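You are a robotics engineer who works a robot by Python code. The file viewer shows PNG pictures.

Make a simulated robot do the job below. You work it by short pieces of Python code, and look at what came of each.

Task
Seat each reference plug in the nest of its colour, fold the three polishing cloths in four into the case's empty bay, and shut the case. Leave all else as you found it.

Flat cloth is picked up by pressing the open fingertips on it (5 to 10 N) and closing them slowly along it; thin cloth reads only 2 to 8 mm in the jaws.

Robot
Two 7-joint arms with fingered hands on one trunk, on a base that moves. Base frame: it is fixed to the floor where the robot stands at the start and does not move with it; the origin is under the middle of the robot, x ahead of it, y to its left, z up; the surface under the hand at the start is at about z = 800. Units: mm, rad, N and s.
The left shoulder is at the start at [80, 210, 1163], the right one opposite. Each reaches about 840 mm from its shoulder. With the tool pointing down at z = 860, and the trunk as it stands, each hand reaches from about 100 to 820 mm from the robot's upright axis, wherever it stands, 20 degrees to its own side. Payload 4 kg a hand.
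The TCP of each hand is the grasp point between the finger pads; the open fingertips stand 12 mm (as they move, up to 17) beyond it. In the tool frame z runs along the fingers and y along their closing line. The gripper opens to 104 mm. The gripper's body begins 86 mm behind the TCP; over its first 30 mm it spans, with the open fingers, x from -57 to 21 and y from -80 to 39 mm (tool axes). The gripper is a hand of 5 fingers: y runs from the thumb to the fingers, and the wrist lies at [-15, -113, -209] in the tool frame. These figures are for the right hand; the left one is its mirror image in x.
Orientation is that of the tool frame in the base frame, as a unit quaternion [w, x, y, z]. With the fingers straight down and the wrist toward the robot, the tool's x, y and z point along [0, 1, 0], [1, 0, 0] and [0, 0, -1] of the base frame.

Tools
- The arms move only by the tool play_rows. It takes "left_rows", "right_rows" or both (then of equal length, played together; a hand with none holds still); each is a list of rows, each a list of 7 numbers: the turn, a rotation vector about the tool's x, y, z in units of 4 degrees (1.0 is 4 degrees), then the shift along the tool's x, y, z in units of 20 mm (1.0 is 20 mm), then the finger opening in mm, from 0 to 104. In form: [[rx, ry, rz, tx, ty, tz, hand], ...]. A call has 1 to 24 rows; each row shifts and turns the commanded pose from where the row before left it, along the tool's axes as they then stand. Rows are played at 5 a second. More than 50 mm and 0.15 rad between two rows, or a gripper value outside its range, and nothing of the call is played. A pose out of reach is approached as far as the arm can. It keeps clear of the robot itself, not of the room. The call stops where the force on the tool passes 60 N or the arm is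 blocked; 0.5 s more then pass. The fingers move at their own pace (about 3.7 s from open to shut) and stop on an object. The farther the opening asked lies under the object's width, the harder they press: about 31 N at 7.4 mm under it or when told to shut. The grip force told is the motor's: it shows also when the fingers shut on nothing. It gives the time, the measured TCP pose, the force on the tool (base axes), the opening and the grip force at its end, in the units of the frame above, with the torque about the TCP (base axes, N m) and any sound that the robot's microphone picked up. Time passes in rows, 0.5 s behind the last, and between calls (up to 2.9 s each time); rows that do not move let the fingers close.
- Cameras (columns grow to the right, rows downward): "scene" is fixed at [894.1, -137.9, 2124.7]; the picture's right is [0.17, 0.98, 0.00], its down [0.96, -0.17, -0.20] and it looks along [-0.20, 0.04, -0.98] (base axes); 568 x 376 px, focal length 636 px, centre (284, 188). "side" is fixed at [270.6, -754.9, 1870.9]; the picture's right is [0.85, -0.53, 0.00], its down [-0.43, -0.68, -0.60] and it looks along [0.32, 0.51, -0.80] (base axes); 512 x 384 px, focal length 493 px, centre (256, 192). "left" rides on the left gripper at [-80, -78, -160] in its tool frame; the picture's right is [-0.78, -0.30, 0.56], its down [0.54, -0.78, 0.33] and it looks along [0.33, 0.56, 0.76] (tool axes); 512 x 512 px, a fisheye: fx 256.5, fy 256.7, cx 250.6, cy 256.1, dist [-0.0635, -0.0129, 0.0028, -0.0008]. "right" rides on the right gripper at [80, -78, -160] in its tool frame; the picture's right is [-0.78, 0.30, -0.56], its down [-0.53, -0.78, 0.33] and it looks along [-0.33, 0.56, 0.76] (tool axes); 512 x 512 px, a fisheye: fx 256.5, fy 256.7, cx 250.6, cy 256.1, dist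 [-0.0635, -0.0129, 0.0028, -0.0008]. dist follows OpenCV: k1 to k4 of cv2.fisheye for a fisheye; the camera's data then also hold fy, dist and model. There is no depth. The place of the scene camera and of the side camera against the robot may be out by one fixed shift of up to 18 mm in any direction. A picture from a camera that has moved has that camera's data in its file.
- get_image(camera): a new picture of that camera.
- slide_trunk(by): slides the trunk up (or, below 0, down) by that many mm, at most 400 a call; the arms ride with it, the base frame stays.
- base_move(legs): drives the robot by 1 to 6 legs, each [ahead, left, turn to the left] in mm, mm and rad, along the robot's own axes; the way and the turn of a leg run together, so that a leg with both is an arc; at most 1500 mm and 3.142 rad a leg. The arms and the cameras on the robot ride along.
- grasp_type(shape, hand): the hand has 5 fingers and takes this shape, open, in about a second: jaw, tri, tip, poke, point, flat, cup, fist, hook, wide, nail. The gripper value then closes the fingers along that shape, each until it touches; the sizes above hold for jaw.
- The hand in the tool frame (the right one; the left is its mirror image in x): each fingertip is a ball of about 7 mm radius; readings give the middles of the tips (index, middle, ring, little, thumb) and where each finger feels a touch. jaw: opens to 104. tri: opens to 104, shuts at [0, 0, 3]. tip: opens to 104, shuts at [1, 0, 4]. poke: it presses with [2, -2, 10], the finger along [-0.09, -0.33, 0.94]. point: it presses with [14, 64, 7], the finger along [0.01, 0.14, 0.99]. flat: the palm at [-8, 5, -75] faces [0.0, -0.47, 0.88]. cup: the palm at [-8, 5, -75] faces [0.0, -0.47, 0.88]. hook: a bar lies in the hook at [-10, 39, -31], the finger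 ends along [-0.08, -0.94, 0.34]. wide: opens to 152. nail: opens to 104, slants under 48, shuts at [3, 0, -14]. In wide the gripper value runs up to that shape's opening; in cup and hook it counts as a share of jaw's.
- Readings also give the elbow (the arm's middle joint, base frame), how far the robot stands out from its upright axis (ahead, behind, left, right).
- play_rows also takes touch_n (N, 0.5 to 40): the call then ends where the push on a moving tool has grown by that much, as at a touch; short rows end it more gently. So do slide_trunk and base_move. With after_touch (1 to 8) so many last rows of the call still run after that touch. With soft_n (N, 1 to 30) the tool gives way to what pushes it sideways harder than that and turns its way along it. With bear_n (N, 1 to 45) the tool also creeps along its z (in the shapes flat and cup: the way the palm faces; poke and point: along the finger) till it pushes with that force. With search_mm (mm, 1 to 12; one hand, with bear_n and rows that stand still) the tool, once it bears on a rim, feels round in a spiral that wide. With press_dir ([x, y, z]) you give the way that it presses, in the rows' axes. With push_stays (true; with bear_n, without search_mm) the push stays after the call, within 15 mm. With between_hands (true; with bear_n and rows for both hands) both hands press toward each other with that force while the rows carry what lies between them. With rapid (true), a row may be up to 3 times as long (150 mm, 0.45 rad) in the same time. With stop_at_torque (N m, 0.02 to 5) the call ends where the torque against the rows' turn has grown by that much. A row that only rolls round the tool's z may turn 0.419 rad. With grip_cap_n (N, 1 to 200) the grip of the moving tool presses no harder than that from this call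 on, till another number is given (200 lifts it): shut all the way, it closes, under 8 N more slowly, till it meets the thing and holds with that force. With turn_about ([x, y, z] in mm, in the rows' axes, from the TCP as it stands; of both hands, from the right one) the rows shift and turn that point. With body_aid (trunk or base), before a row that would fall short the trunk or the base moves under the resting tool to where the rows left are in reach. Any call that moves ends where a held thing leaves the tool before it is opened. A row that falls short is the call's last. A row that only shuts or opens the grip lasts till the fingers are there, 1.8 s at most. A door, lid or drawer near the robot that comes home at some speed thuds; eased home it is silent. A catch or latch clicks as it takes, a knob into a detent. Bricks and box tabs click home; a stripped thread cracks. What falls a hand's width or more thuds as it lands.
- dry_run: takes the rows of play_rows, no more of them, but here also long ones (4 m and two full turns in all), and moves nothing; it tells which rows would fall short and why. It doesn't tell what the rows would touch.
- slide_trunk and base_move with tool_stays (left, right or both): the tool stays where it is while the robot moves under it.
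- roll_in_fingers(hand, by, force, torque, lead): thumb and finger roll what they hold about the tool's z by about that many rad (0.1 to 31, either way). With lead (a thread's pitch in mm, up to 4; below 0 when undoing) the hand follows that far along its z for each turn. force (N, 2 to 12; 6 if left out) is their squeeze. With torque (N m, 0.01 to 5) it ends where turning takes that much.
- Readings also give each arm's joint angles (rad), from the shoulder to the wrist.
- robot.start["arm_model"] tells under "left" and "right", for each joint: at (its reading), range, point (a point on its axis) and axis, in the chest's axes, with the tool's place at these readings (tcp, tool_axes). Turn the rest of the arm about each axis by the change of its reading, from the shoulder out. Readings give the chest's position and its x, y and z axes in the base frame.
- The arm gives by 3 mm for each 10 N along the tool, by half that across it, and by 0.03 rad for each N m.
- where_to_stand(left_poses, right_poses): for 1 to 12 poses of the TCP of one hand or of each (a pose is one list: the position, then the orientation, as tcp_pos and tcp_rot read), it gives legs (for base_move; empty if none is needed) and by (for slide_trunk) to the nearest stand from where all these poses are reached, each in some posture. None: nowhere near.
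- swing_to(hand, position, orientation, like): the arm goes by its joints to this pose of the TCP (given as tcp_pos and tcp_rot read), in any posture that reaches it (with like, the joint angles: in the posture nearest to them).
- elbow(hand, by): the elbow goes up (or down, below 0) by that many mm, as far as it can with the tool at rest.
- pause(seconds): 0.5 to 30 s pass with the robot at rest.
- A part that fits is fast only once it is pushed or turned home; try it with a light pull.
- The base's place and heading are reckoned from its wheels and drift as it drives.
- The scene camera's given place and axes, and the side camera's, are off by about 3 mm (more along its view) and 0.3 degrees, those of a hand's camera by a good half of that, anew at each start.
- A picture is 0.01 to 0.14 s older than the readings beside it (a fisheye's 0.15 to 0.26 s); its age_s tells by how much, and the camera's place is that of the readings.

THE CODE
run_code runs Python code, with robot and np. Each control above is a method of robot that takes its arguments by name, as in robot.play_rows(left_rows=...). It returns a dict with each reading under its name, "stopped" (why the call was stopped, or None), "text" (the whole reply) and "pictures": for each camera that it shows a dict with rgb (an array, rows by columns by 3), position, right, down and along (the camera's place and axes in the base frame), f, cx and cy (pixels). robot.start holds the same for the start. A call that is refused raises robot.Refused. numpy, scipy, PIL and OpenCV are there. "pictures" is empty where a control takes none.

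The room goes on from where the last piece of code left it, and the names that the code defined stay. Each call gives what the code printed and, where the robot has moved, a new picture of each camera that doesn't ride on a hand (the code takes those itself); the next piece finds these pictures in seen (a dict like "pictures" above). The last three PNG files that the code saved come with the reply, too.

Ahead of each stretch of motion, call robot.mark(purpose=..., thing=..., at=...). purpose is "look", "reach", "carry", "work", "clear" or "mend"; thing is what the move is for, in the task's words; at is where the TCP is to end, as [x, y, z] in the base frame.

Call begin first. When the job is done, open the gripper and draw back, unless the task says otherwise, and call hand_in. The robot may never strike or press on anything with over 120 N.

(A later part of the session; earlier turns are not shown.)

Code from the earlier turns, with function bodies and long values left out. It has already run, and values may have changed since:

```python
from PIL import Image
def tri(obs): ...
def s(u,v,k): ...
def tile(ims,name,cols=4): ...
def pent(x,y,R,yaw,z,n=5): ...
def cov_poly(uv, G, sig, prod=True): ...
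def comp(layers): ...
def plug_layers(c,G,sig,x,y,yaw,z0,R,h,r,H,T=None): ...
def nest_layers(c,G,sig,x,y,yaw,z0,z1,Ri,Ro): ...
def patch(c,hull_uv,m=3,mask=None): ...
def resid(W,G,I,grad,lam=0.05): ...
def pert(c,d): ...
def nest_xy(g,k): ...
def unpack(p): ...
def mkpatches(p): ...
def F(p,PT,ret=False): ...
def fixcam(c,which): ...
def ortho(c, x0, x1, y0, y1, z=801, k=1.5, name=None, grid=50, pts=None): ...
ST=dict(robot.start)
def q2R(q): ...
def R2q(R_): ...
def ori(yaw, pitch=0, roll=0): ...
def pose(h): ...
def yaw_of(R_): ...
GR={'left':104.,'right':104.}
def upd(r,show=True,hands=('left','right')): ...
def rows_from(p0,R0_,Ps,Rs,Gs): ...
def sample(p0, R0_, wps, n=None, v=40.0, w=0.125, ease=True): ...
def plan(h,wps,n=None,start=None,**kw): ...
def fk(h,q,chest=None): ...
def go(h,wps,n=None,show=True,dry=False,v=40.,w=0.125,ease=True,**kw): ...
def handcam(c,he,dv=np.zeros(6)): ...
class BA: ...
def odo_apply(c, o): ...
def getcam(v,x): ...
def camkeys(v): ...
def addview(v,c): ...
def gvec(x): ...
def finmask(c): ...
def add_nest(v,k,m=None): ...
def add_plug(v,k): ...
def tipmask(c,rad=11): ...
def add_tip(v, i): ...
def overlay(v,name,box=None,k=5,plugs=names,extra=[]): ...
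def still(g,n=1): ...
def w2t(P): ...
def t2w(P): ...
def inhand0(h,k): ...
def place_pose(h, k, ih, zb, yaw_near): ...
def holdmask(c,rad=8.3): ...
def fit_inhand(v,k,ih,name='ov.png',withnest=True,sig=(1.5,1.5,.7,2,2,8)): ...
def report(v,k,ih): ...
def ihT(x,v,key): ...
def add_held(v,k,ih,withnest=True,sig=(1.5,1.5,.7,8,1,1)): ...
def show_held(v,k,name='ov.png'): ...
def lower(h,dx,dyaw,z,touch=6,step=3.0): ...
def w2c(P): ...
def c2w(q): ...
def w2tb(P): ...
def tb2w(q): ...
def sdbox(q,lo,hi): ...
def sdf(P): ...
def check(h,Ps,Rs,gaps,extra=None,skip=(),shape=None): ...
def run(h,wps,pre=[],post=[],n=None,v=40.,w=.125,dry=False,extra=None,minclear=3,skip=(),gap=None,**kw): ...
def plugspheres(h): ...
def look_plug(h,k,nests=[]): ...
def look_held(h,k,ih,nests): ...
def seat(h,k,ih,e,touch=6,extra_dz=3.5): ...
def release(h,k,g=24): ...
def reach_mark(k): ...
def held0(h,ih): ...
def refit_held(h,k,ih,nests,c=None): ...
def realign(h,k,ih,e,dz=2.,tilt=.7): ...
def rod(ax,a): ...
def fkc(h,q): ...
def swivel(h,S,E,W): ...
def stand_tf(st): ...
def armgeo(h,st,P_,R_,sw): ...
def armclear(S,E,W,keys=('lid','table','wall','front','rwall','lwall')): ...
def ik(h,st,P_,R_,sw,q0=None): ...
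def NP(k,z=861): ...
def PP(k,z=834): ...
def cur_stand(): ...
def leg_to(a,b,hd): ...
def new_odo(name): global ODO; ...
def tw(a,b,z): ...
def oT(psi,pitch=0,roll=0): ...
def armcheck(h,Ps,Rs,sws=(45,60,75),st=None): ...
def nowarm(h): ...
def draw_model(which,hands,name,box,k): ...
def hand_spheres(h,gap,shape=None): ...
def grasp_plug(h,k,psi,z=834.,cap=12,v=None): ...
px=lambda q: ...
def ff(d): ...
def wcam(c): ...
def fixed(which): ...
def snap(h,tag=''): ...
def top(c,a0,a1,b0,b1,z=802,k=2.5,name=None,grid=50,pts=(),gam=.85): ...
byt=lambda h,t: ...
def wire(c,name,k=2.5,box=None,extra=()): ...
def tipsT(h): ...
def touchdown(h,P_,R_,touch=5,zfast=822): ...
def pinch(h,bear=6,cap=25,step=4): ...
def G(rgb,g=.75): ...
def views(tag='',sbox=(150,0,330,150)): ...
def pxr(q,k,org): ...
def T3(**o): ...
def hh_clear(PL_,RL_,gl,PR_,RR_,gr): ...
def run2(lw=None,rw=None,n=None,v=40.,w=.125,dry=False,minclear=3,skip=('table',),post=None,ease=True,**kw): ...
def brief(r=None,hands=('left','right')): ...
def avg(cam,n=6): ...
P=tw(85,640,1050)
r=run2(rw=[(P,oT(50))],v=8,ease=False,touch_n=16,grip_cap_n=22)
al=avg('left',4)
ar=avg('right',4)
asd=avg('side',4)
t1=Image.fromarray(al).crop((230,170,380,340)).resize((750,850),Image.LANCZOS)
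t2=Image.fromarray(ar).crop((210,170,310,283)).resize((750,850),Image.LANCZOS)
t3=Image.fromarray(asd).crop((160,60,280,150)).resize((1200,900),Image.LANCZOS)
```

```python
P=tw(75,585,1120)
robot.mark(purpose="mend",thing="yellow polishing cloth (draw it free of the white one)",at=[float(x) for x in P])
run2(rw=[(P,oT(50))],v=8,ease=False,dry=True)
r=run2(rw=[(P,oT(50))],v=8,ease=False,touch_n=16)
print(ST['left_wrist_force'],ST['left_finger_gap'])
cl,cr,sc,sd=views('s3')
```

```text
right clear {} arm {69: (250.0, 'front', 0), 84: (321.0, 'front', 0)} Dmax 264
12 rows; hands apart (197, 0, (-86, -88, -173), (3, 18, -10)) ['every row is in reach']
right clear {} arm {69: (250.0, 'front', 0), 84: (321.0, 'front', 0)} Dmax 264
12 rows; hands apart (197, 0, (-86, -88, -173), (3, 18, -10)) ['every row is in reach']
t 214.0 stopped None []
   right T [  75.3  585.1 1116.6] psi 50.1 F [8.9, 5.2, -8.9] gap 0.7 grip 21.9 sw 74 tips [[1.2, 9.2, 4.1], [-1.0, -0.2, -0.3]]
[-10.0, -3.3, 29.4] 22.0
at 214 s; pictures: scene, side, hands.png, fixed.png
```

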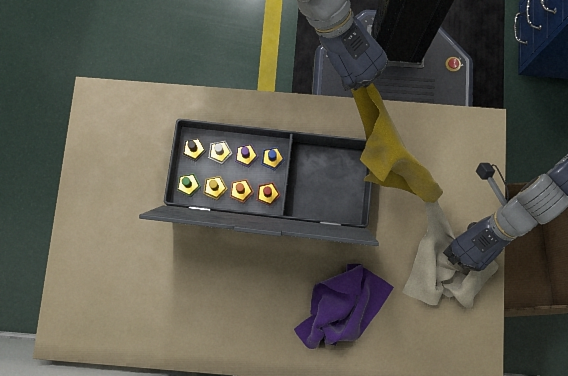

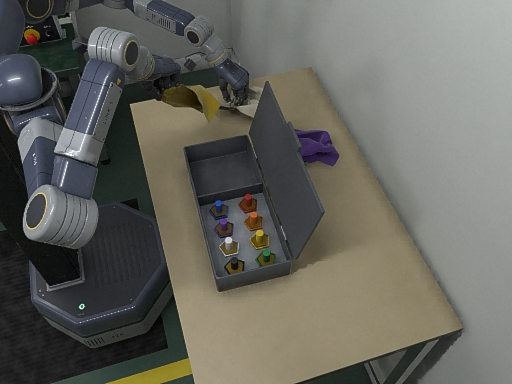

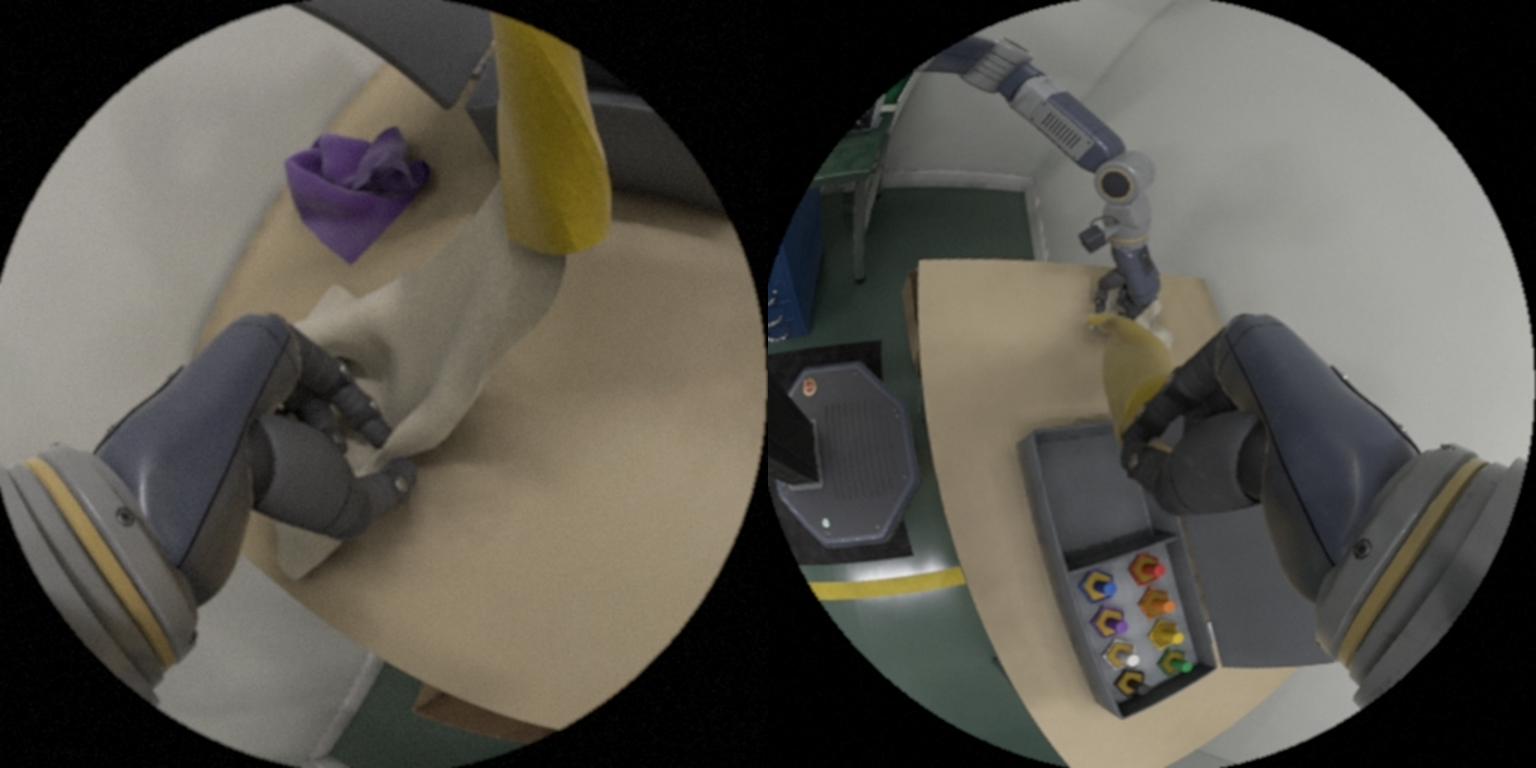

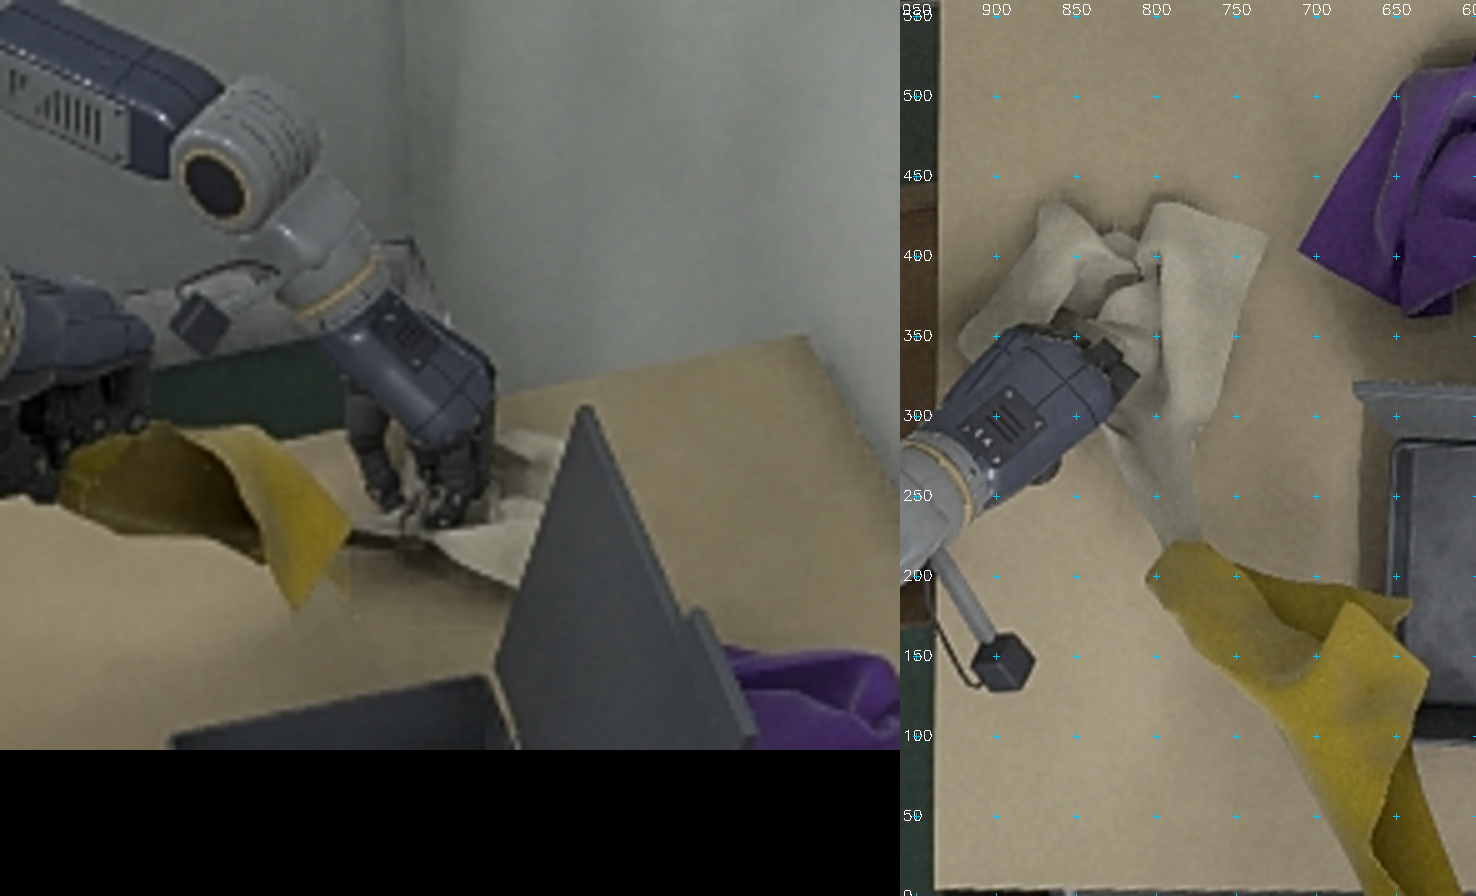

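```python
al=avg('left',4); ar=avg('right',4); asd=avg('side',4); asc=avg('scene',4)
t1=Image.fromarray(al).crop((230,0,450,330)).resize((660,990),Image.LANCZOS)
t2=Image.fromarray(ar).crop((195,170,305,335)).resize((660,990),Image.LANCZOS)
t3=Image.fromarray(asd).crop((155,60,275,150)).resize((960,720),Image.LANCZOS)
t4=Image.fromarray(asc).crop((340,130,500,250)).resize((960,720),Image.LANCZOS)
tile([t1,t2],'z1.png',2); tile([t3,t4],'z2.png',2)
print(r['text'])
```

```text
clock: 214.0
left_tcp_pos: [821.8, 250.7, 810.3]
left_tcp_rot: [0.011, 0.965, 0.263, -0.006]
left_wrist_force: [-10.0, -3.3, 29.4]
left_still pressing with: 28
left_ft_torque: [-0.41, 0.14, -0.18]
left_finger_gap: 22.0
left_grasp_force: 1.0
left_shape: tip
left_fingertips: [[-2.2, 10.4, 0.7], [8.4, -3.8, -47.9], [25.1, -6.2, -57.4], [37.0, -8.2, -62.9], [-4.7, -12.0, 1.4]]
left_touch: [-, -, -, -, [-6.8, -14.0, 9.9]]
left_joint angles: [0.583, 1.169, -1.621, 1.34, 1.213, -0.773, -0.01]
left_elbow: [643.0, 627.0, 1048.0]
right_tcp_pos: [532.8, 66.0, 1116.6]
right_tcp_rot: [0.0, 0.454, 0.891, -0.001]
right_wrist_force: [8.9, 5.2, -8.9]
right_ft_torque: [-0.27, -0.08, -0.03]
right_finger_gap: 0.7
right_grasp_force: 21.9
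right_shape: tip
right_fingertips: [[1.2, 9.2, 4.1], [-8.7, -2.1, -59.2], [-24.3, -3.7, -65.7], [-37.3, -5.8, -69.5], [-1.0, -0.2, -0.3]]
right_joint angles: [1.401, 1.684, -0.86, 2.124, 2.073, -1.442, 0.033]
right_elbow: [252.0, -190.0, 1185.0]
right joints allow a turn about the tool's z of: [0.175, -1.571]
trunk travel left (down, up): [-537.0, 303.0]
robot x, y, heading: [257.4, 333.3, -0.244]
stands out: [620.0, 270.0, 450.0, 570.0]
chest position: [260.3, 330.1, 1166.0]
chest axes: [[0.9711, -0.2387, 0.0009], [0.2387, 0.9711, 0.0006], [-0.001, -0.0004, 1.0]]
at 214 s; pictures: z1.png, z2.png
```

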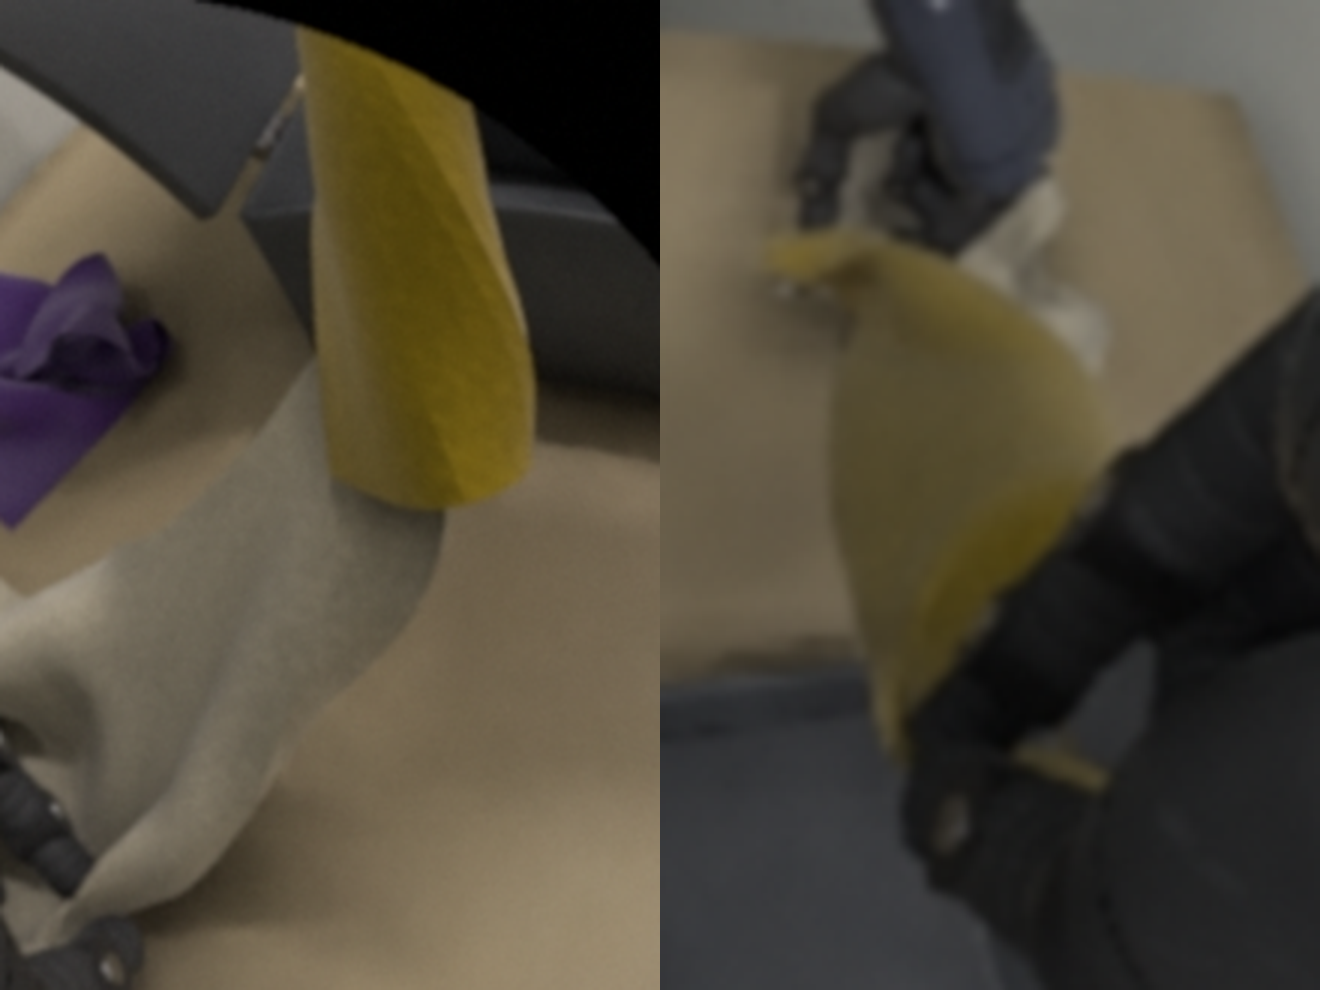

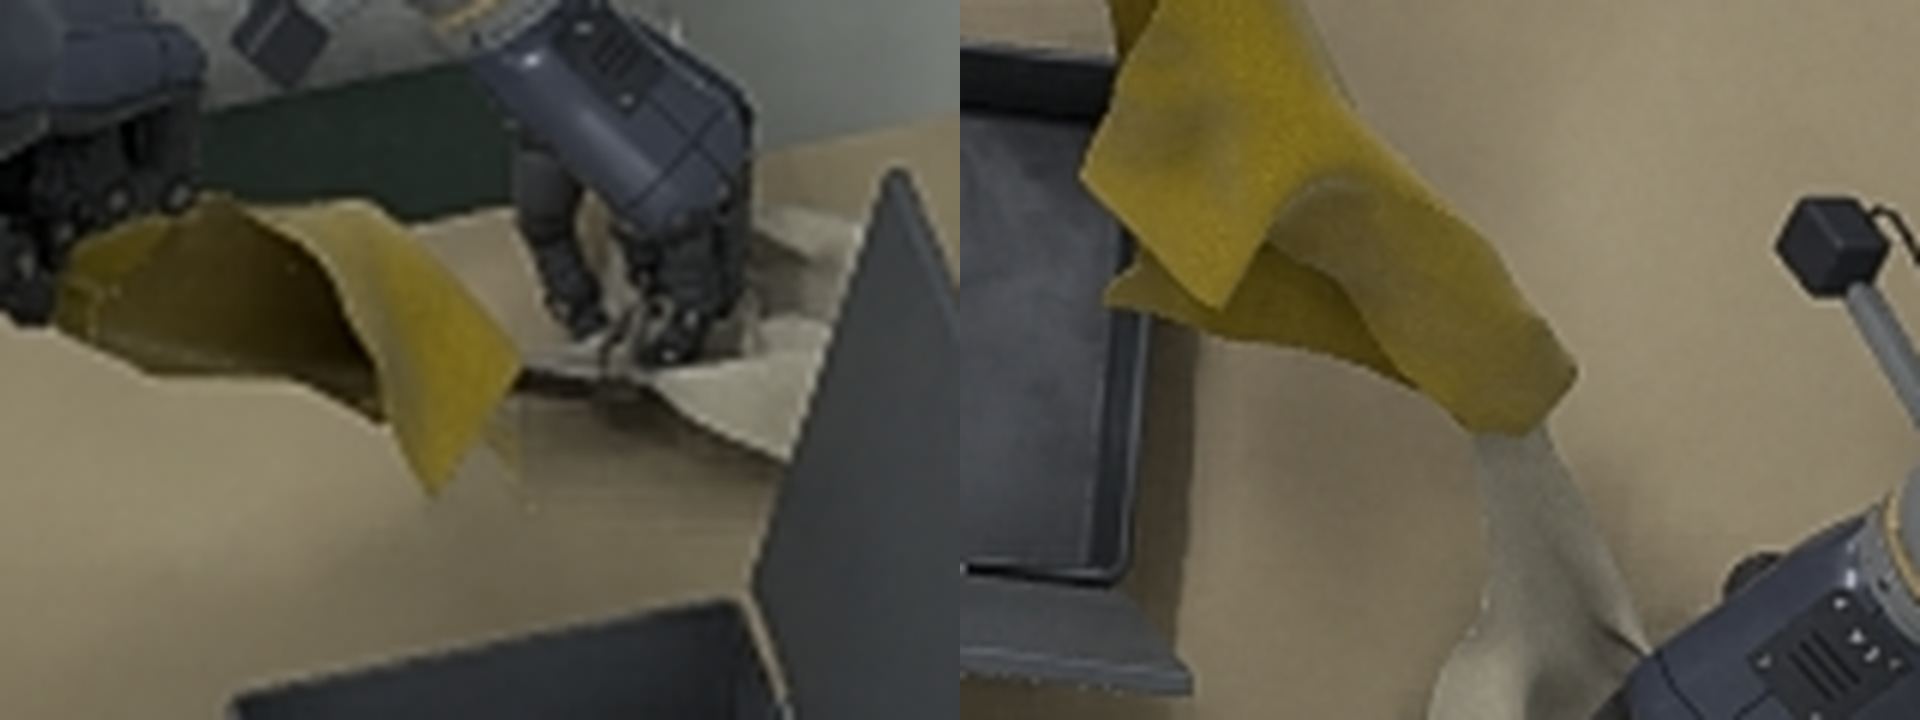

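```python
P=tw(62,545,1150)
robot.mark(purpose="mend",thing="yellow polishing cloth (draw it free of the white one)",at=[float(x) for x in P])
r=run2(rw=[(P,oT(52,8))],v=5,ease=False,touch_n=11,dry=True)
r=run2(rw=[(P,oT(52,8))],v=5,ease=False,touch_n=11)
print(ST['left_wrist_force'],ST['left_finger_gap'],ST['left_tcp_pos'])
cl,cr,sc,sd=views('s4')
```

```text
right clear {} arm {59: (276.0, 'front', 0), 74: (345.0, 'front', 0)} Dmax 280
11 rows; hands apart (269, 0, (-86, -88, -173), (3, 18, -10)) ['every row is in reach']
right clear {} arm {59: (276.0, 'front', 0), 74: (345.0, 'front', 0)} Dmax 280
11 rows; hands apart (269, 0, (-86, -88, -173), (3, 18, -10)) ['every row is in reach']
t 217.1 stopped None []
   right T [  62.   545.6 1150.1] psi 52.3 F [7.1, 5.0, -5.5] gap 1.1 grip 21.9 sw 57 tips [[1.0, 10.4, 4.9], [0.1, 0.4, 0.0]]
[-10.4, -3.3, 27.9] 21.6 [822.1, 250.7, 810.4]
at 218 s; pictures: scene, side, hands.png, fixed.png
```

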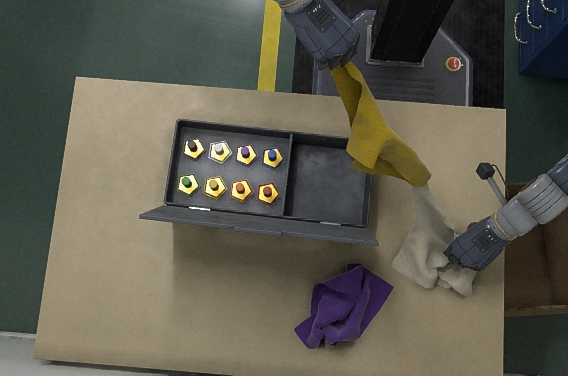

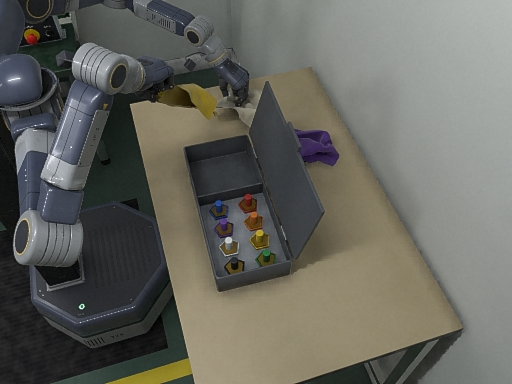

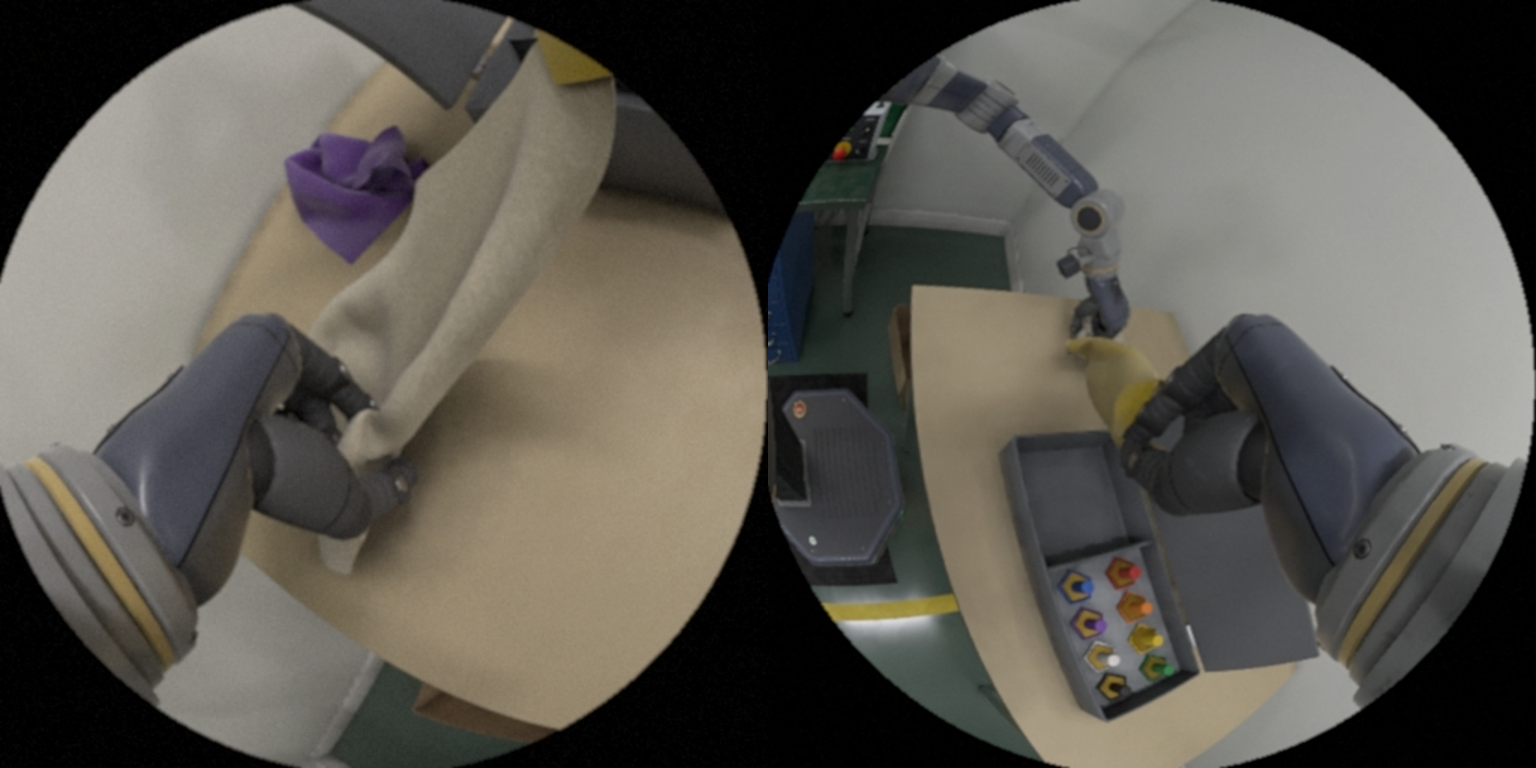

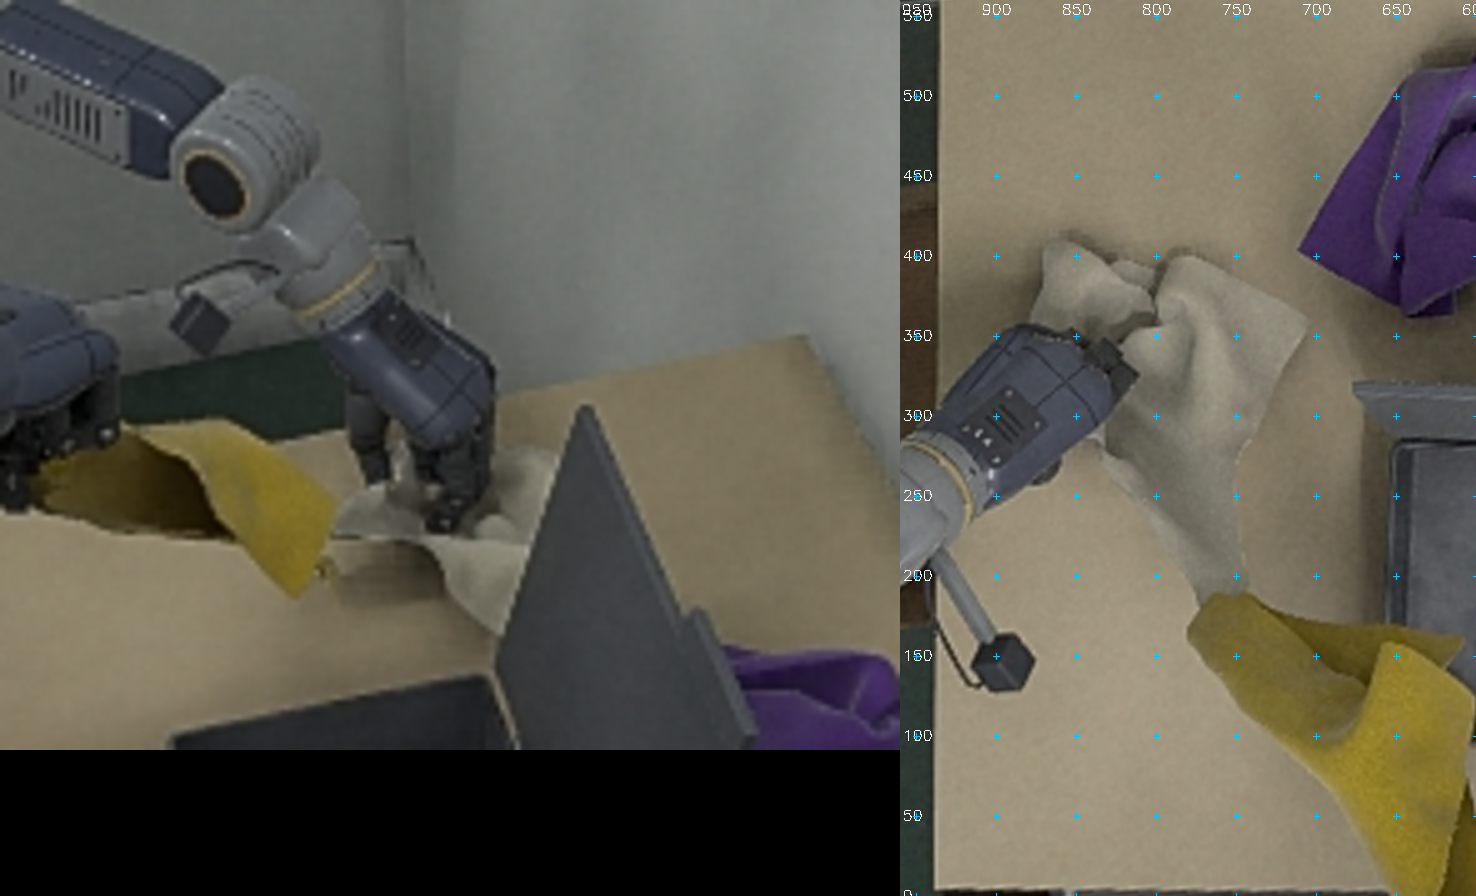

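```python
robot.mark(purpose="mend",thing="white polishing cloth (hold it fast)",at=[float(x) for x in pose('left')[0]])
r=robot.play_rows(left_rows=[[0,0,0,0,0,0,g] for g in (18.,14.,0.,0.)],bear_n=24,grip_cap_n=28,push_stays=True); GR['left']=0; upd(r,True)
print(tipsT('left'))
P=tw(70,470,1165)
run2(rw=[(P,oT(60,12))],v=5,ease=False,dry=True)
cl,cr,sc,sd=views('s5')
```

```text
t 219.6 stopped: None
  left [822.6 252.8 809.6] yaw -59.3 z [-0.01 -0.02 -1.  ] F [-8.3, -1.4, 23.1] gap 13.0 grip 28.1 elbow [643.0, 627.0, 1048.0]
  right [ 509.6   30.6 1150.9] yaw 38.1 z [ 0.11  0.09 -0.99] F [5.9, 4.7, -3.9] gap 1.1 grip 22.6 elbow [217.0, -183.0, 1138.0]
    left_mean force : [-8.72, -1.25, 23.43]
    left_still pressing with : 24
    left_touch : [None, None, None, None, [-7.7, -10.9, 8.6]]
    right_mean force : [5.58, 4.32, -4.55]
    left joints allow a turn about the tool's z of : [1.396, -2.793]
[[312.45 832.42 808.07]
 [314.5  845.81 868.05]
 [324.51 859.26 874.1 ]
 [332.54 868.44 878.83]
 [300.45 839.96 808.87]]
right clear {} arm {41: (259.0, 'front', 0), 56: (322.0, 'table', 0)} Dmax 351
16 rows; hands apart (325, 0, (-86, -88, -173), (3, 18, -10)) ['every row is in reach']
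at 220 s; pictures: scene, side, hands.png, fixed.png
```

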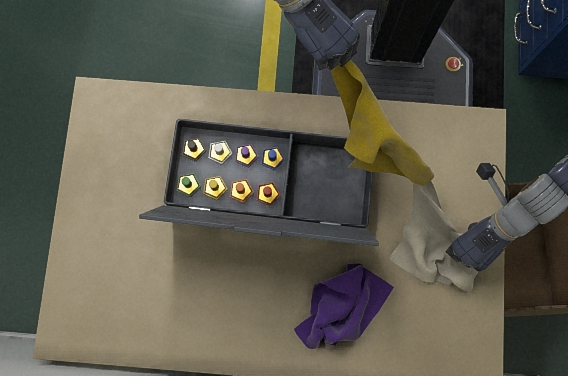

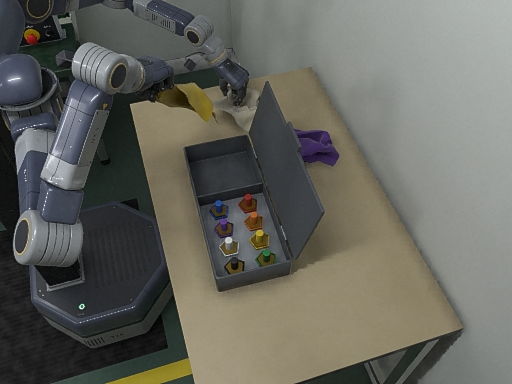

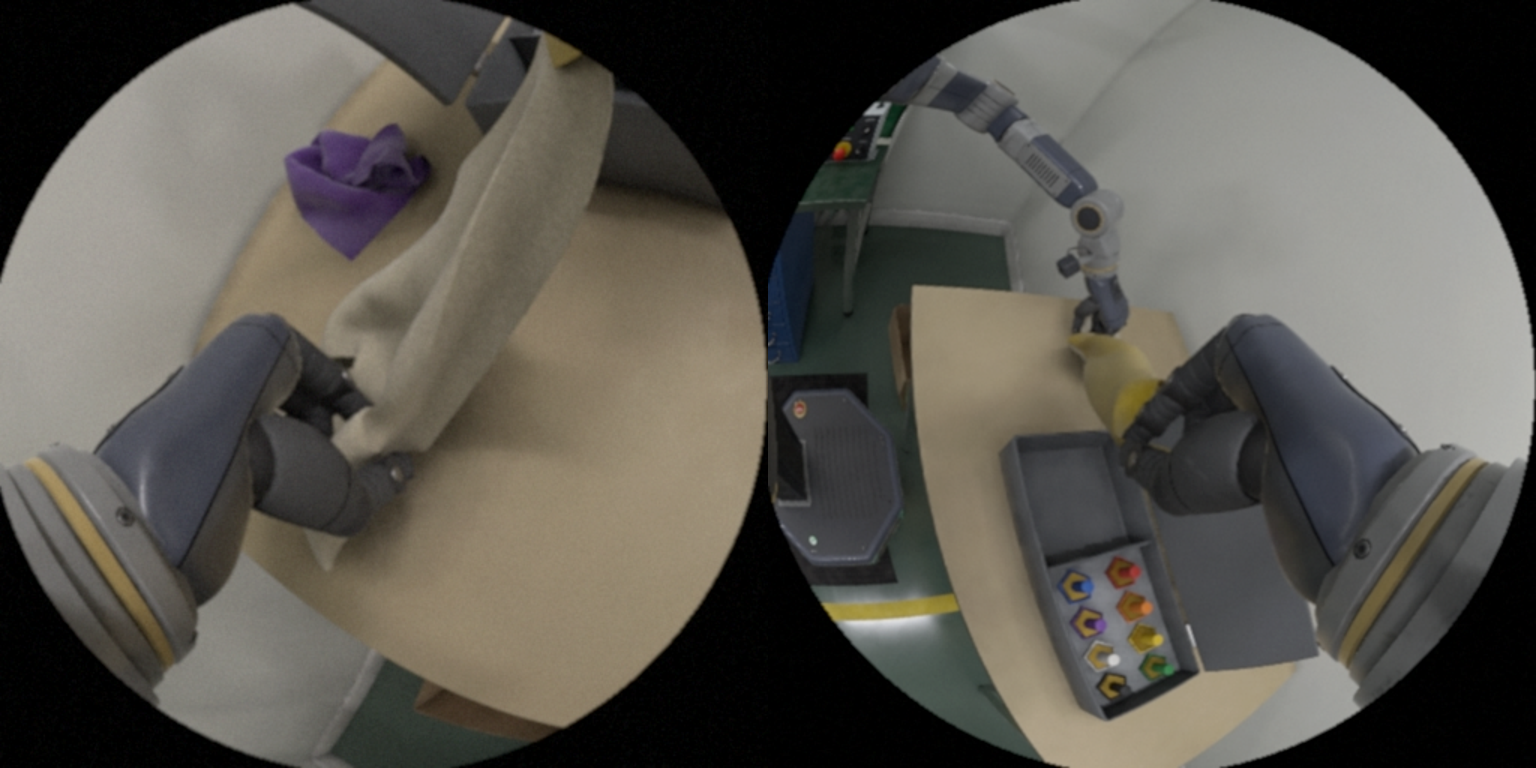

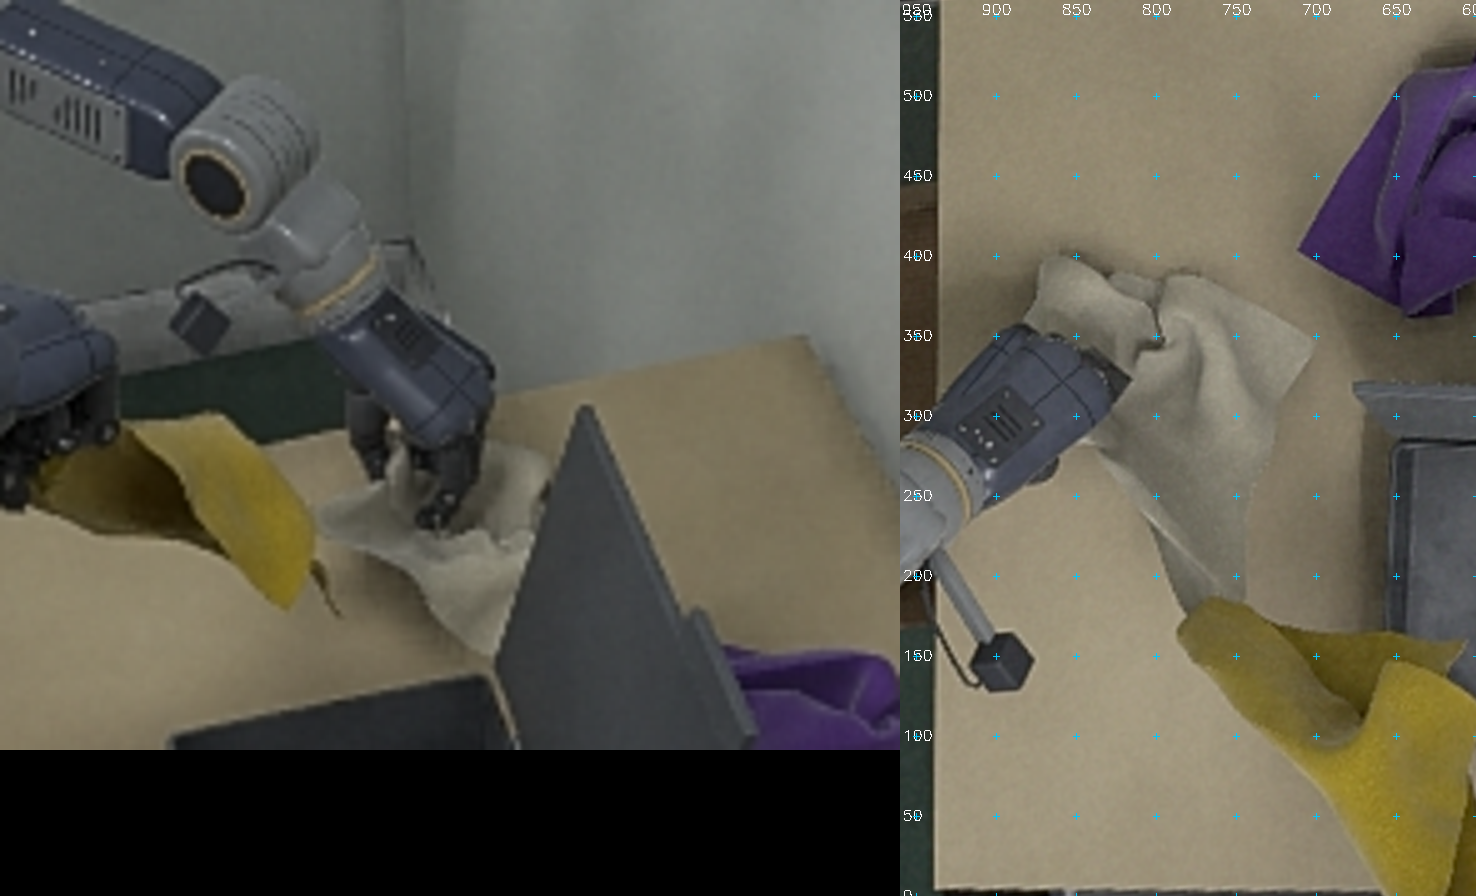

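```python
P=tw(70,470,1165)
robot.mark(purpose="mend",thing="yellow polishing cloth (draw it free of the white one)",at=[float(x) for x in P])
r=run2(rw=[(P,oT(60,12))],v=5,ease=False,touch_n=18,grip_cap_n=28)
print(ST['left_wrist_force'],ST['left_finger_gap'],ST['left_tcp_pos'])
cl,cr,sc,sd=views('s6')
```

```text
right clear {} arm {41: (259.0, 'front', 0), 56: (322.0, 'table', 0)} Dmax 351
16 rows; hands apart (325, 0, (-86, -88, -173), (3, 18, -10)) ['every row is in reach']
t 224.2 stopped stopped in row 16 (right hand): the force on the tool changed by as much as was asked; the commanded pose now lies on the row's line, as far along as the tool got []
   right T [  73.3  482.7 1153.6] psi 59.4 F [12.6, 11.0, -12.6] gap 0.7 grip 27.9 sw 48 tips [[1.6, 11.4, 5.3], [-0.5, 0.8, 0.4]]
[-13.2, -10.2, 24.2] 12.2 [819.7, 247.5, 809.7]
at 225 s; pictures: scene, side, hands.png, fixed.png
```

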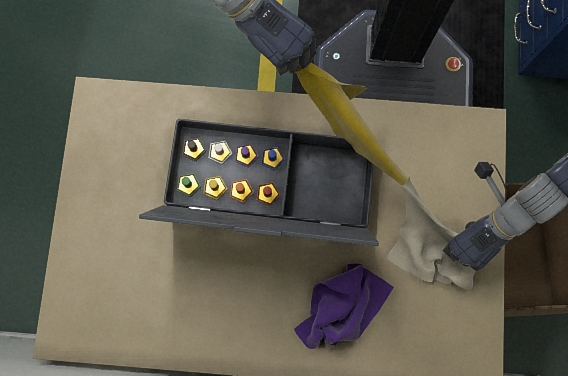

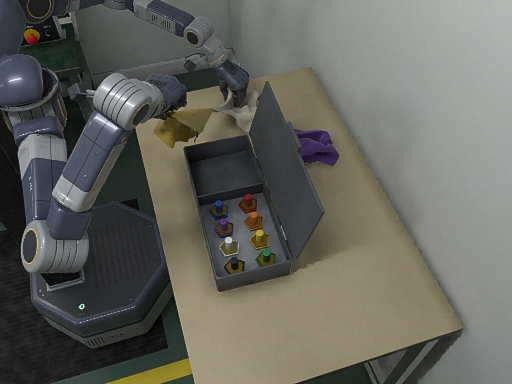

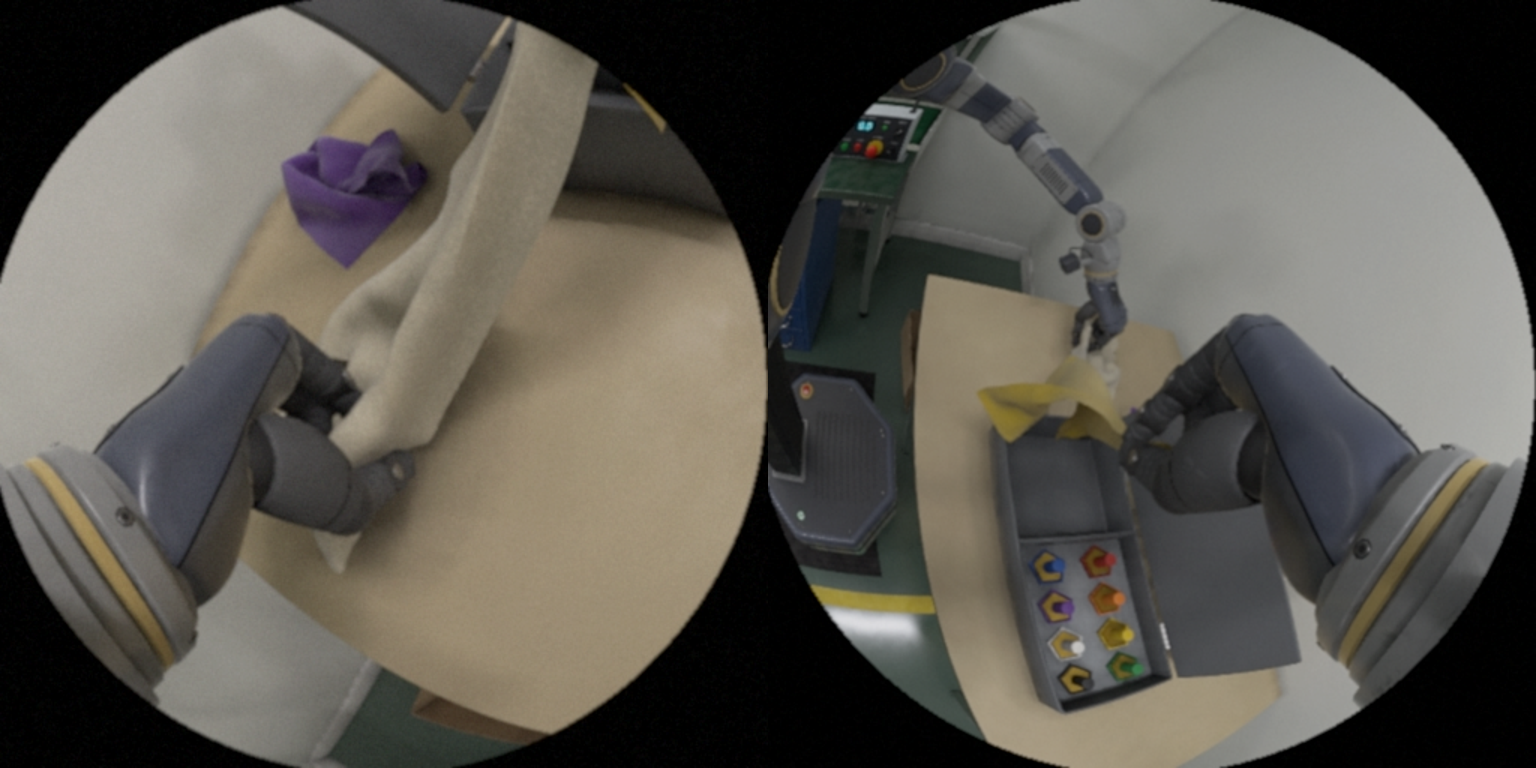

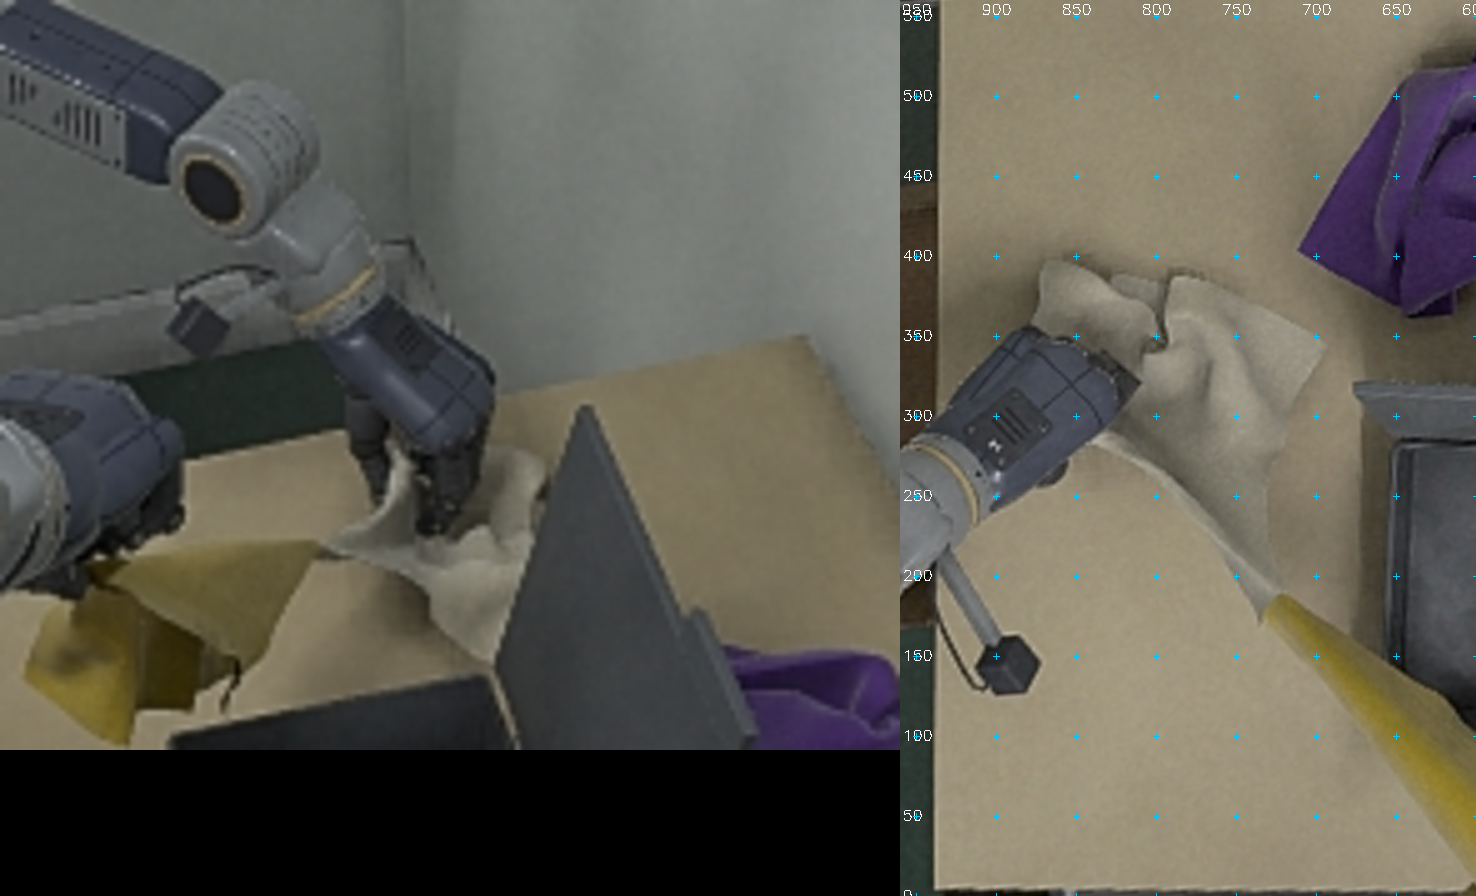

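```python
al=avg('left',4); ar=avg('right',4); asd=avg('side',4); asc=avg('scene',4)
t2=Image.fromarray(ar).crop((130,195,270,320)).resize((1008,900),Image.LANCZOS)
t3=Image.fromarray(asd).crop((150,80,260,160)).resize((990,720),Image.LANCZOS)
t4=Image.fromarray(asc).crop((360,145,460,225)).resize((900,720),Image.LANCZOS)
t2.save('z1.png'); T=Image.new('RGB',(1890,720)); T.paste(t3,(0,0)); T.paste(t4,(990,0)); T.save('z2.png')
print(ST['right_wrist_force'])
```

```text
[12.6, 11.0, -12.6]
at 227 s; pictures: z1.png, z2.png
```

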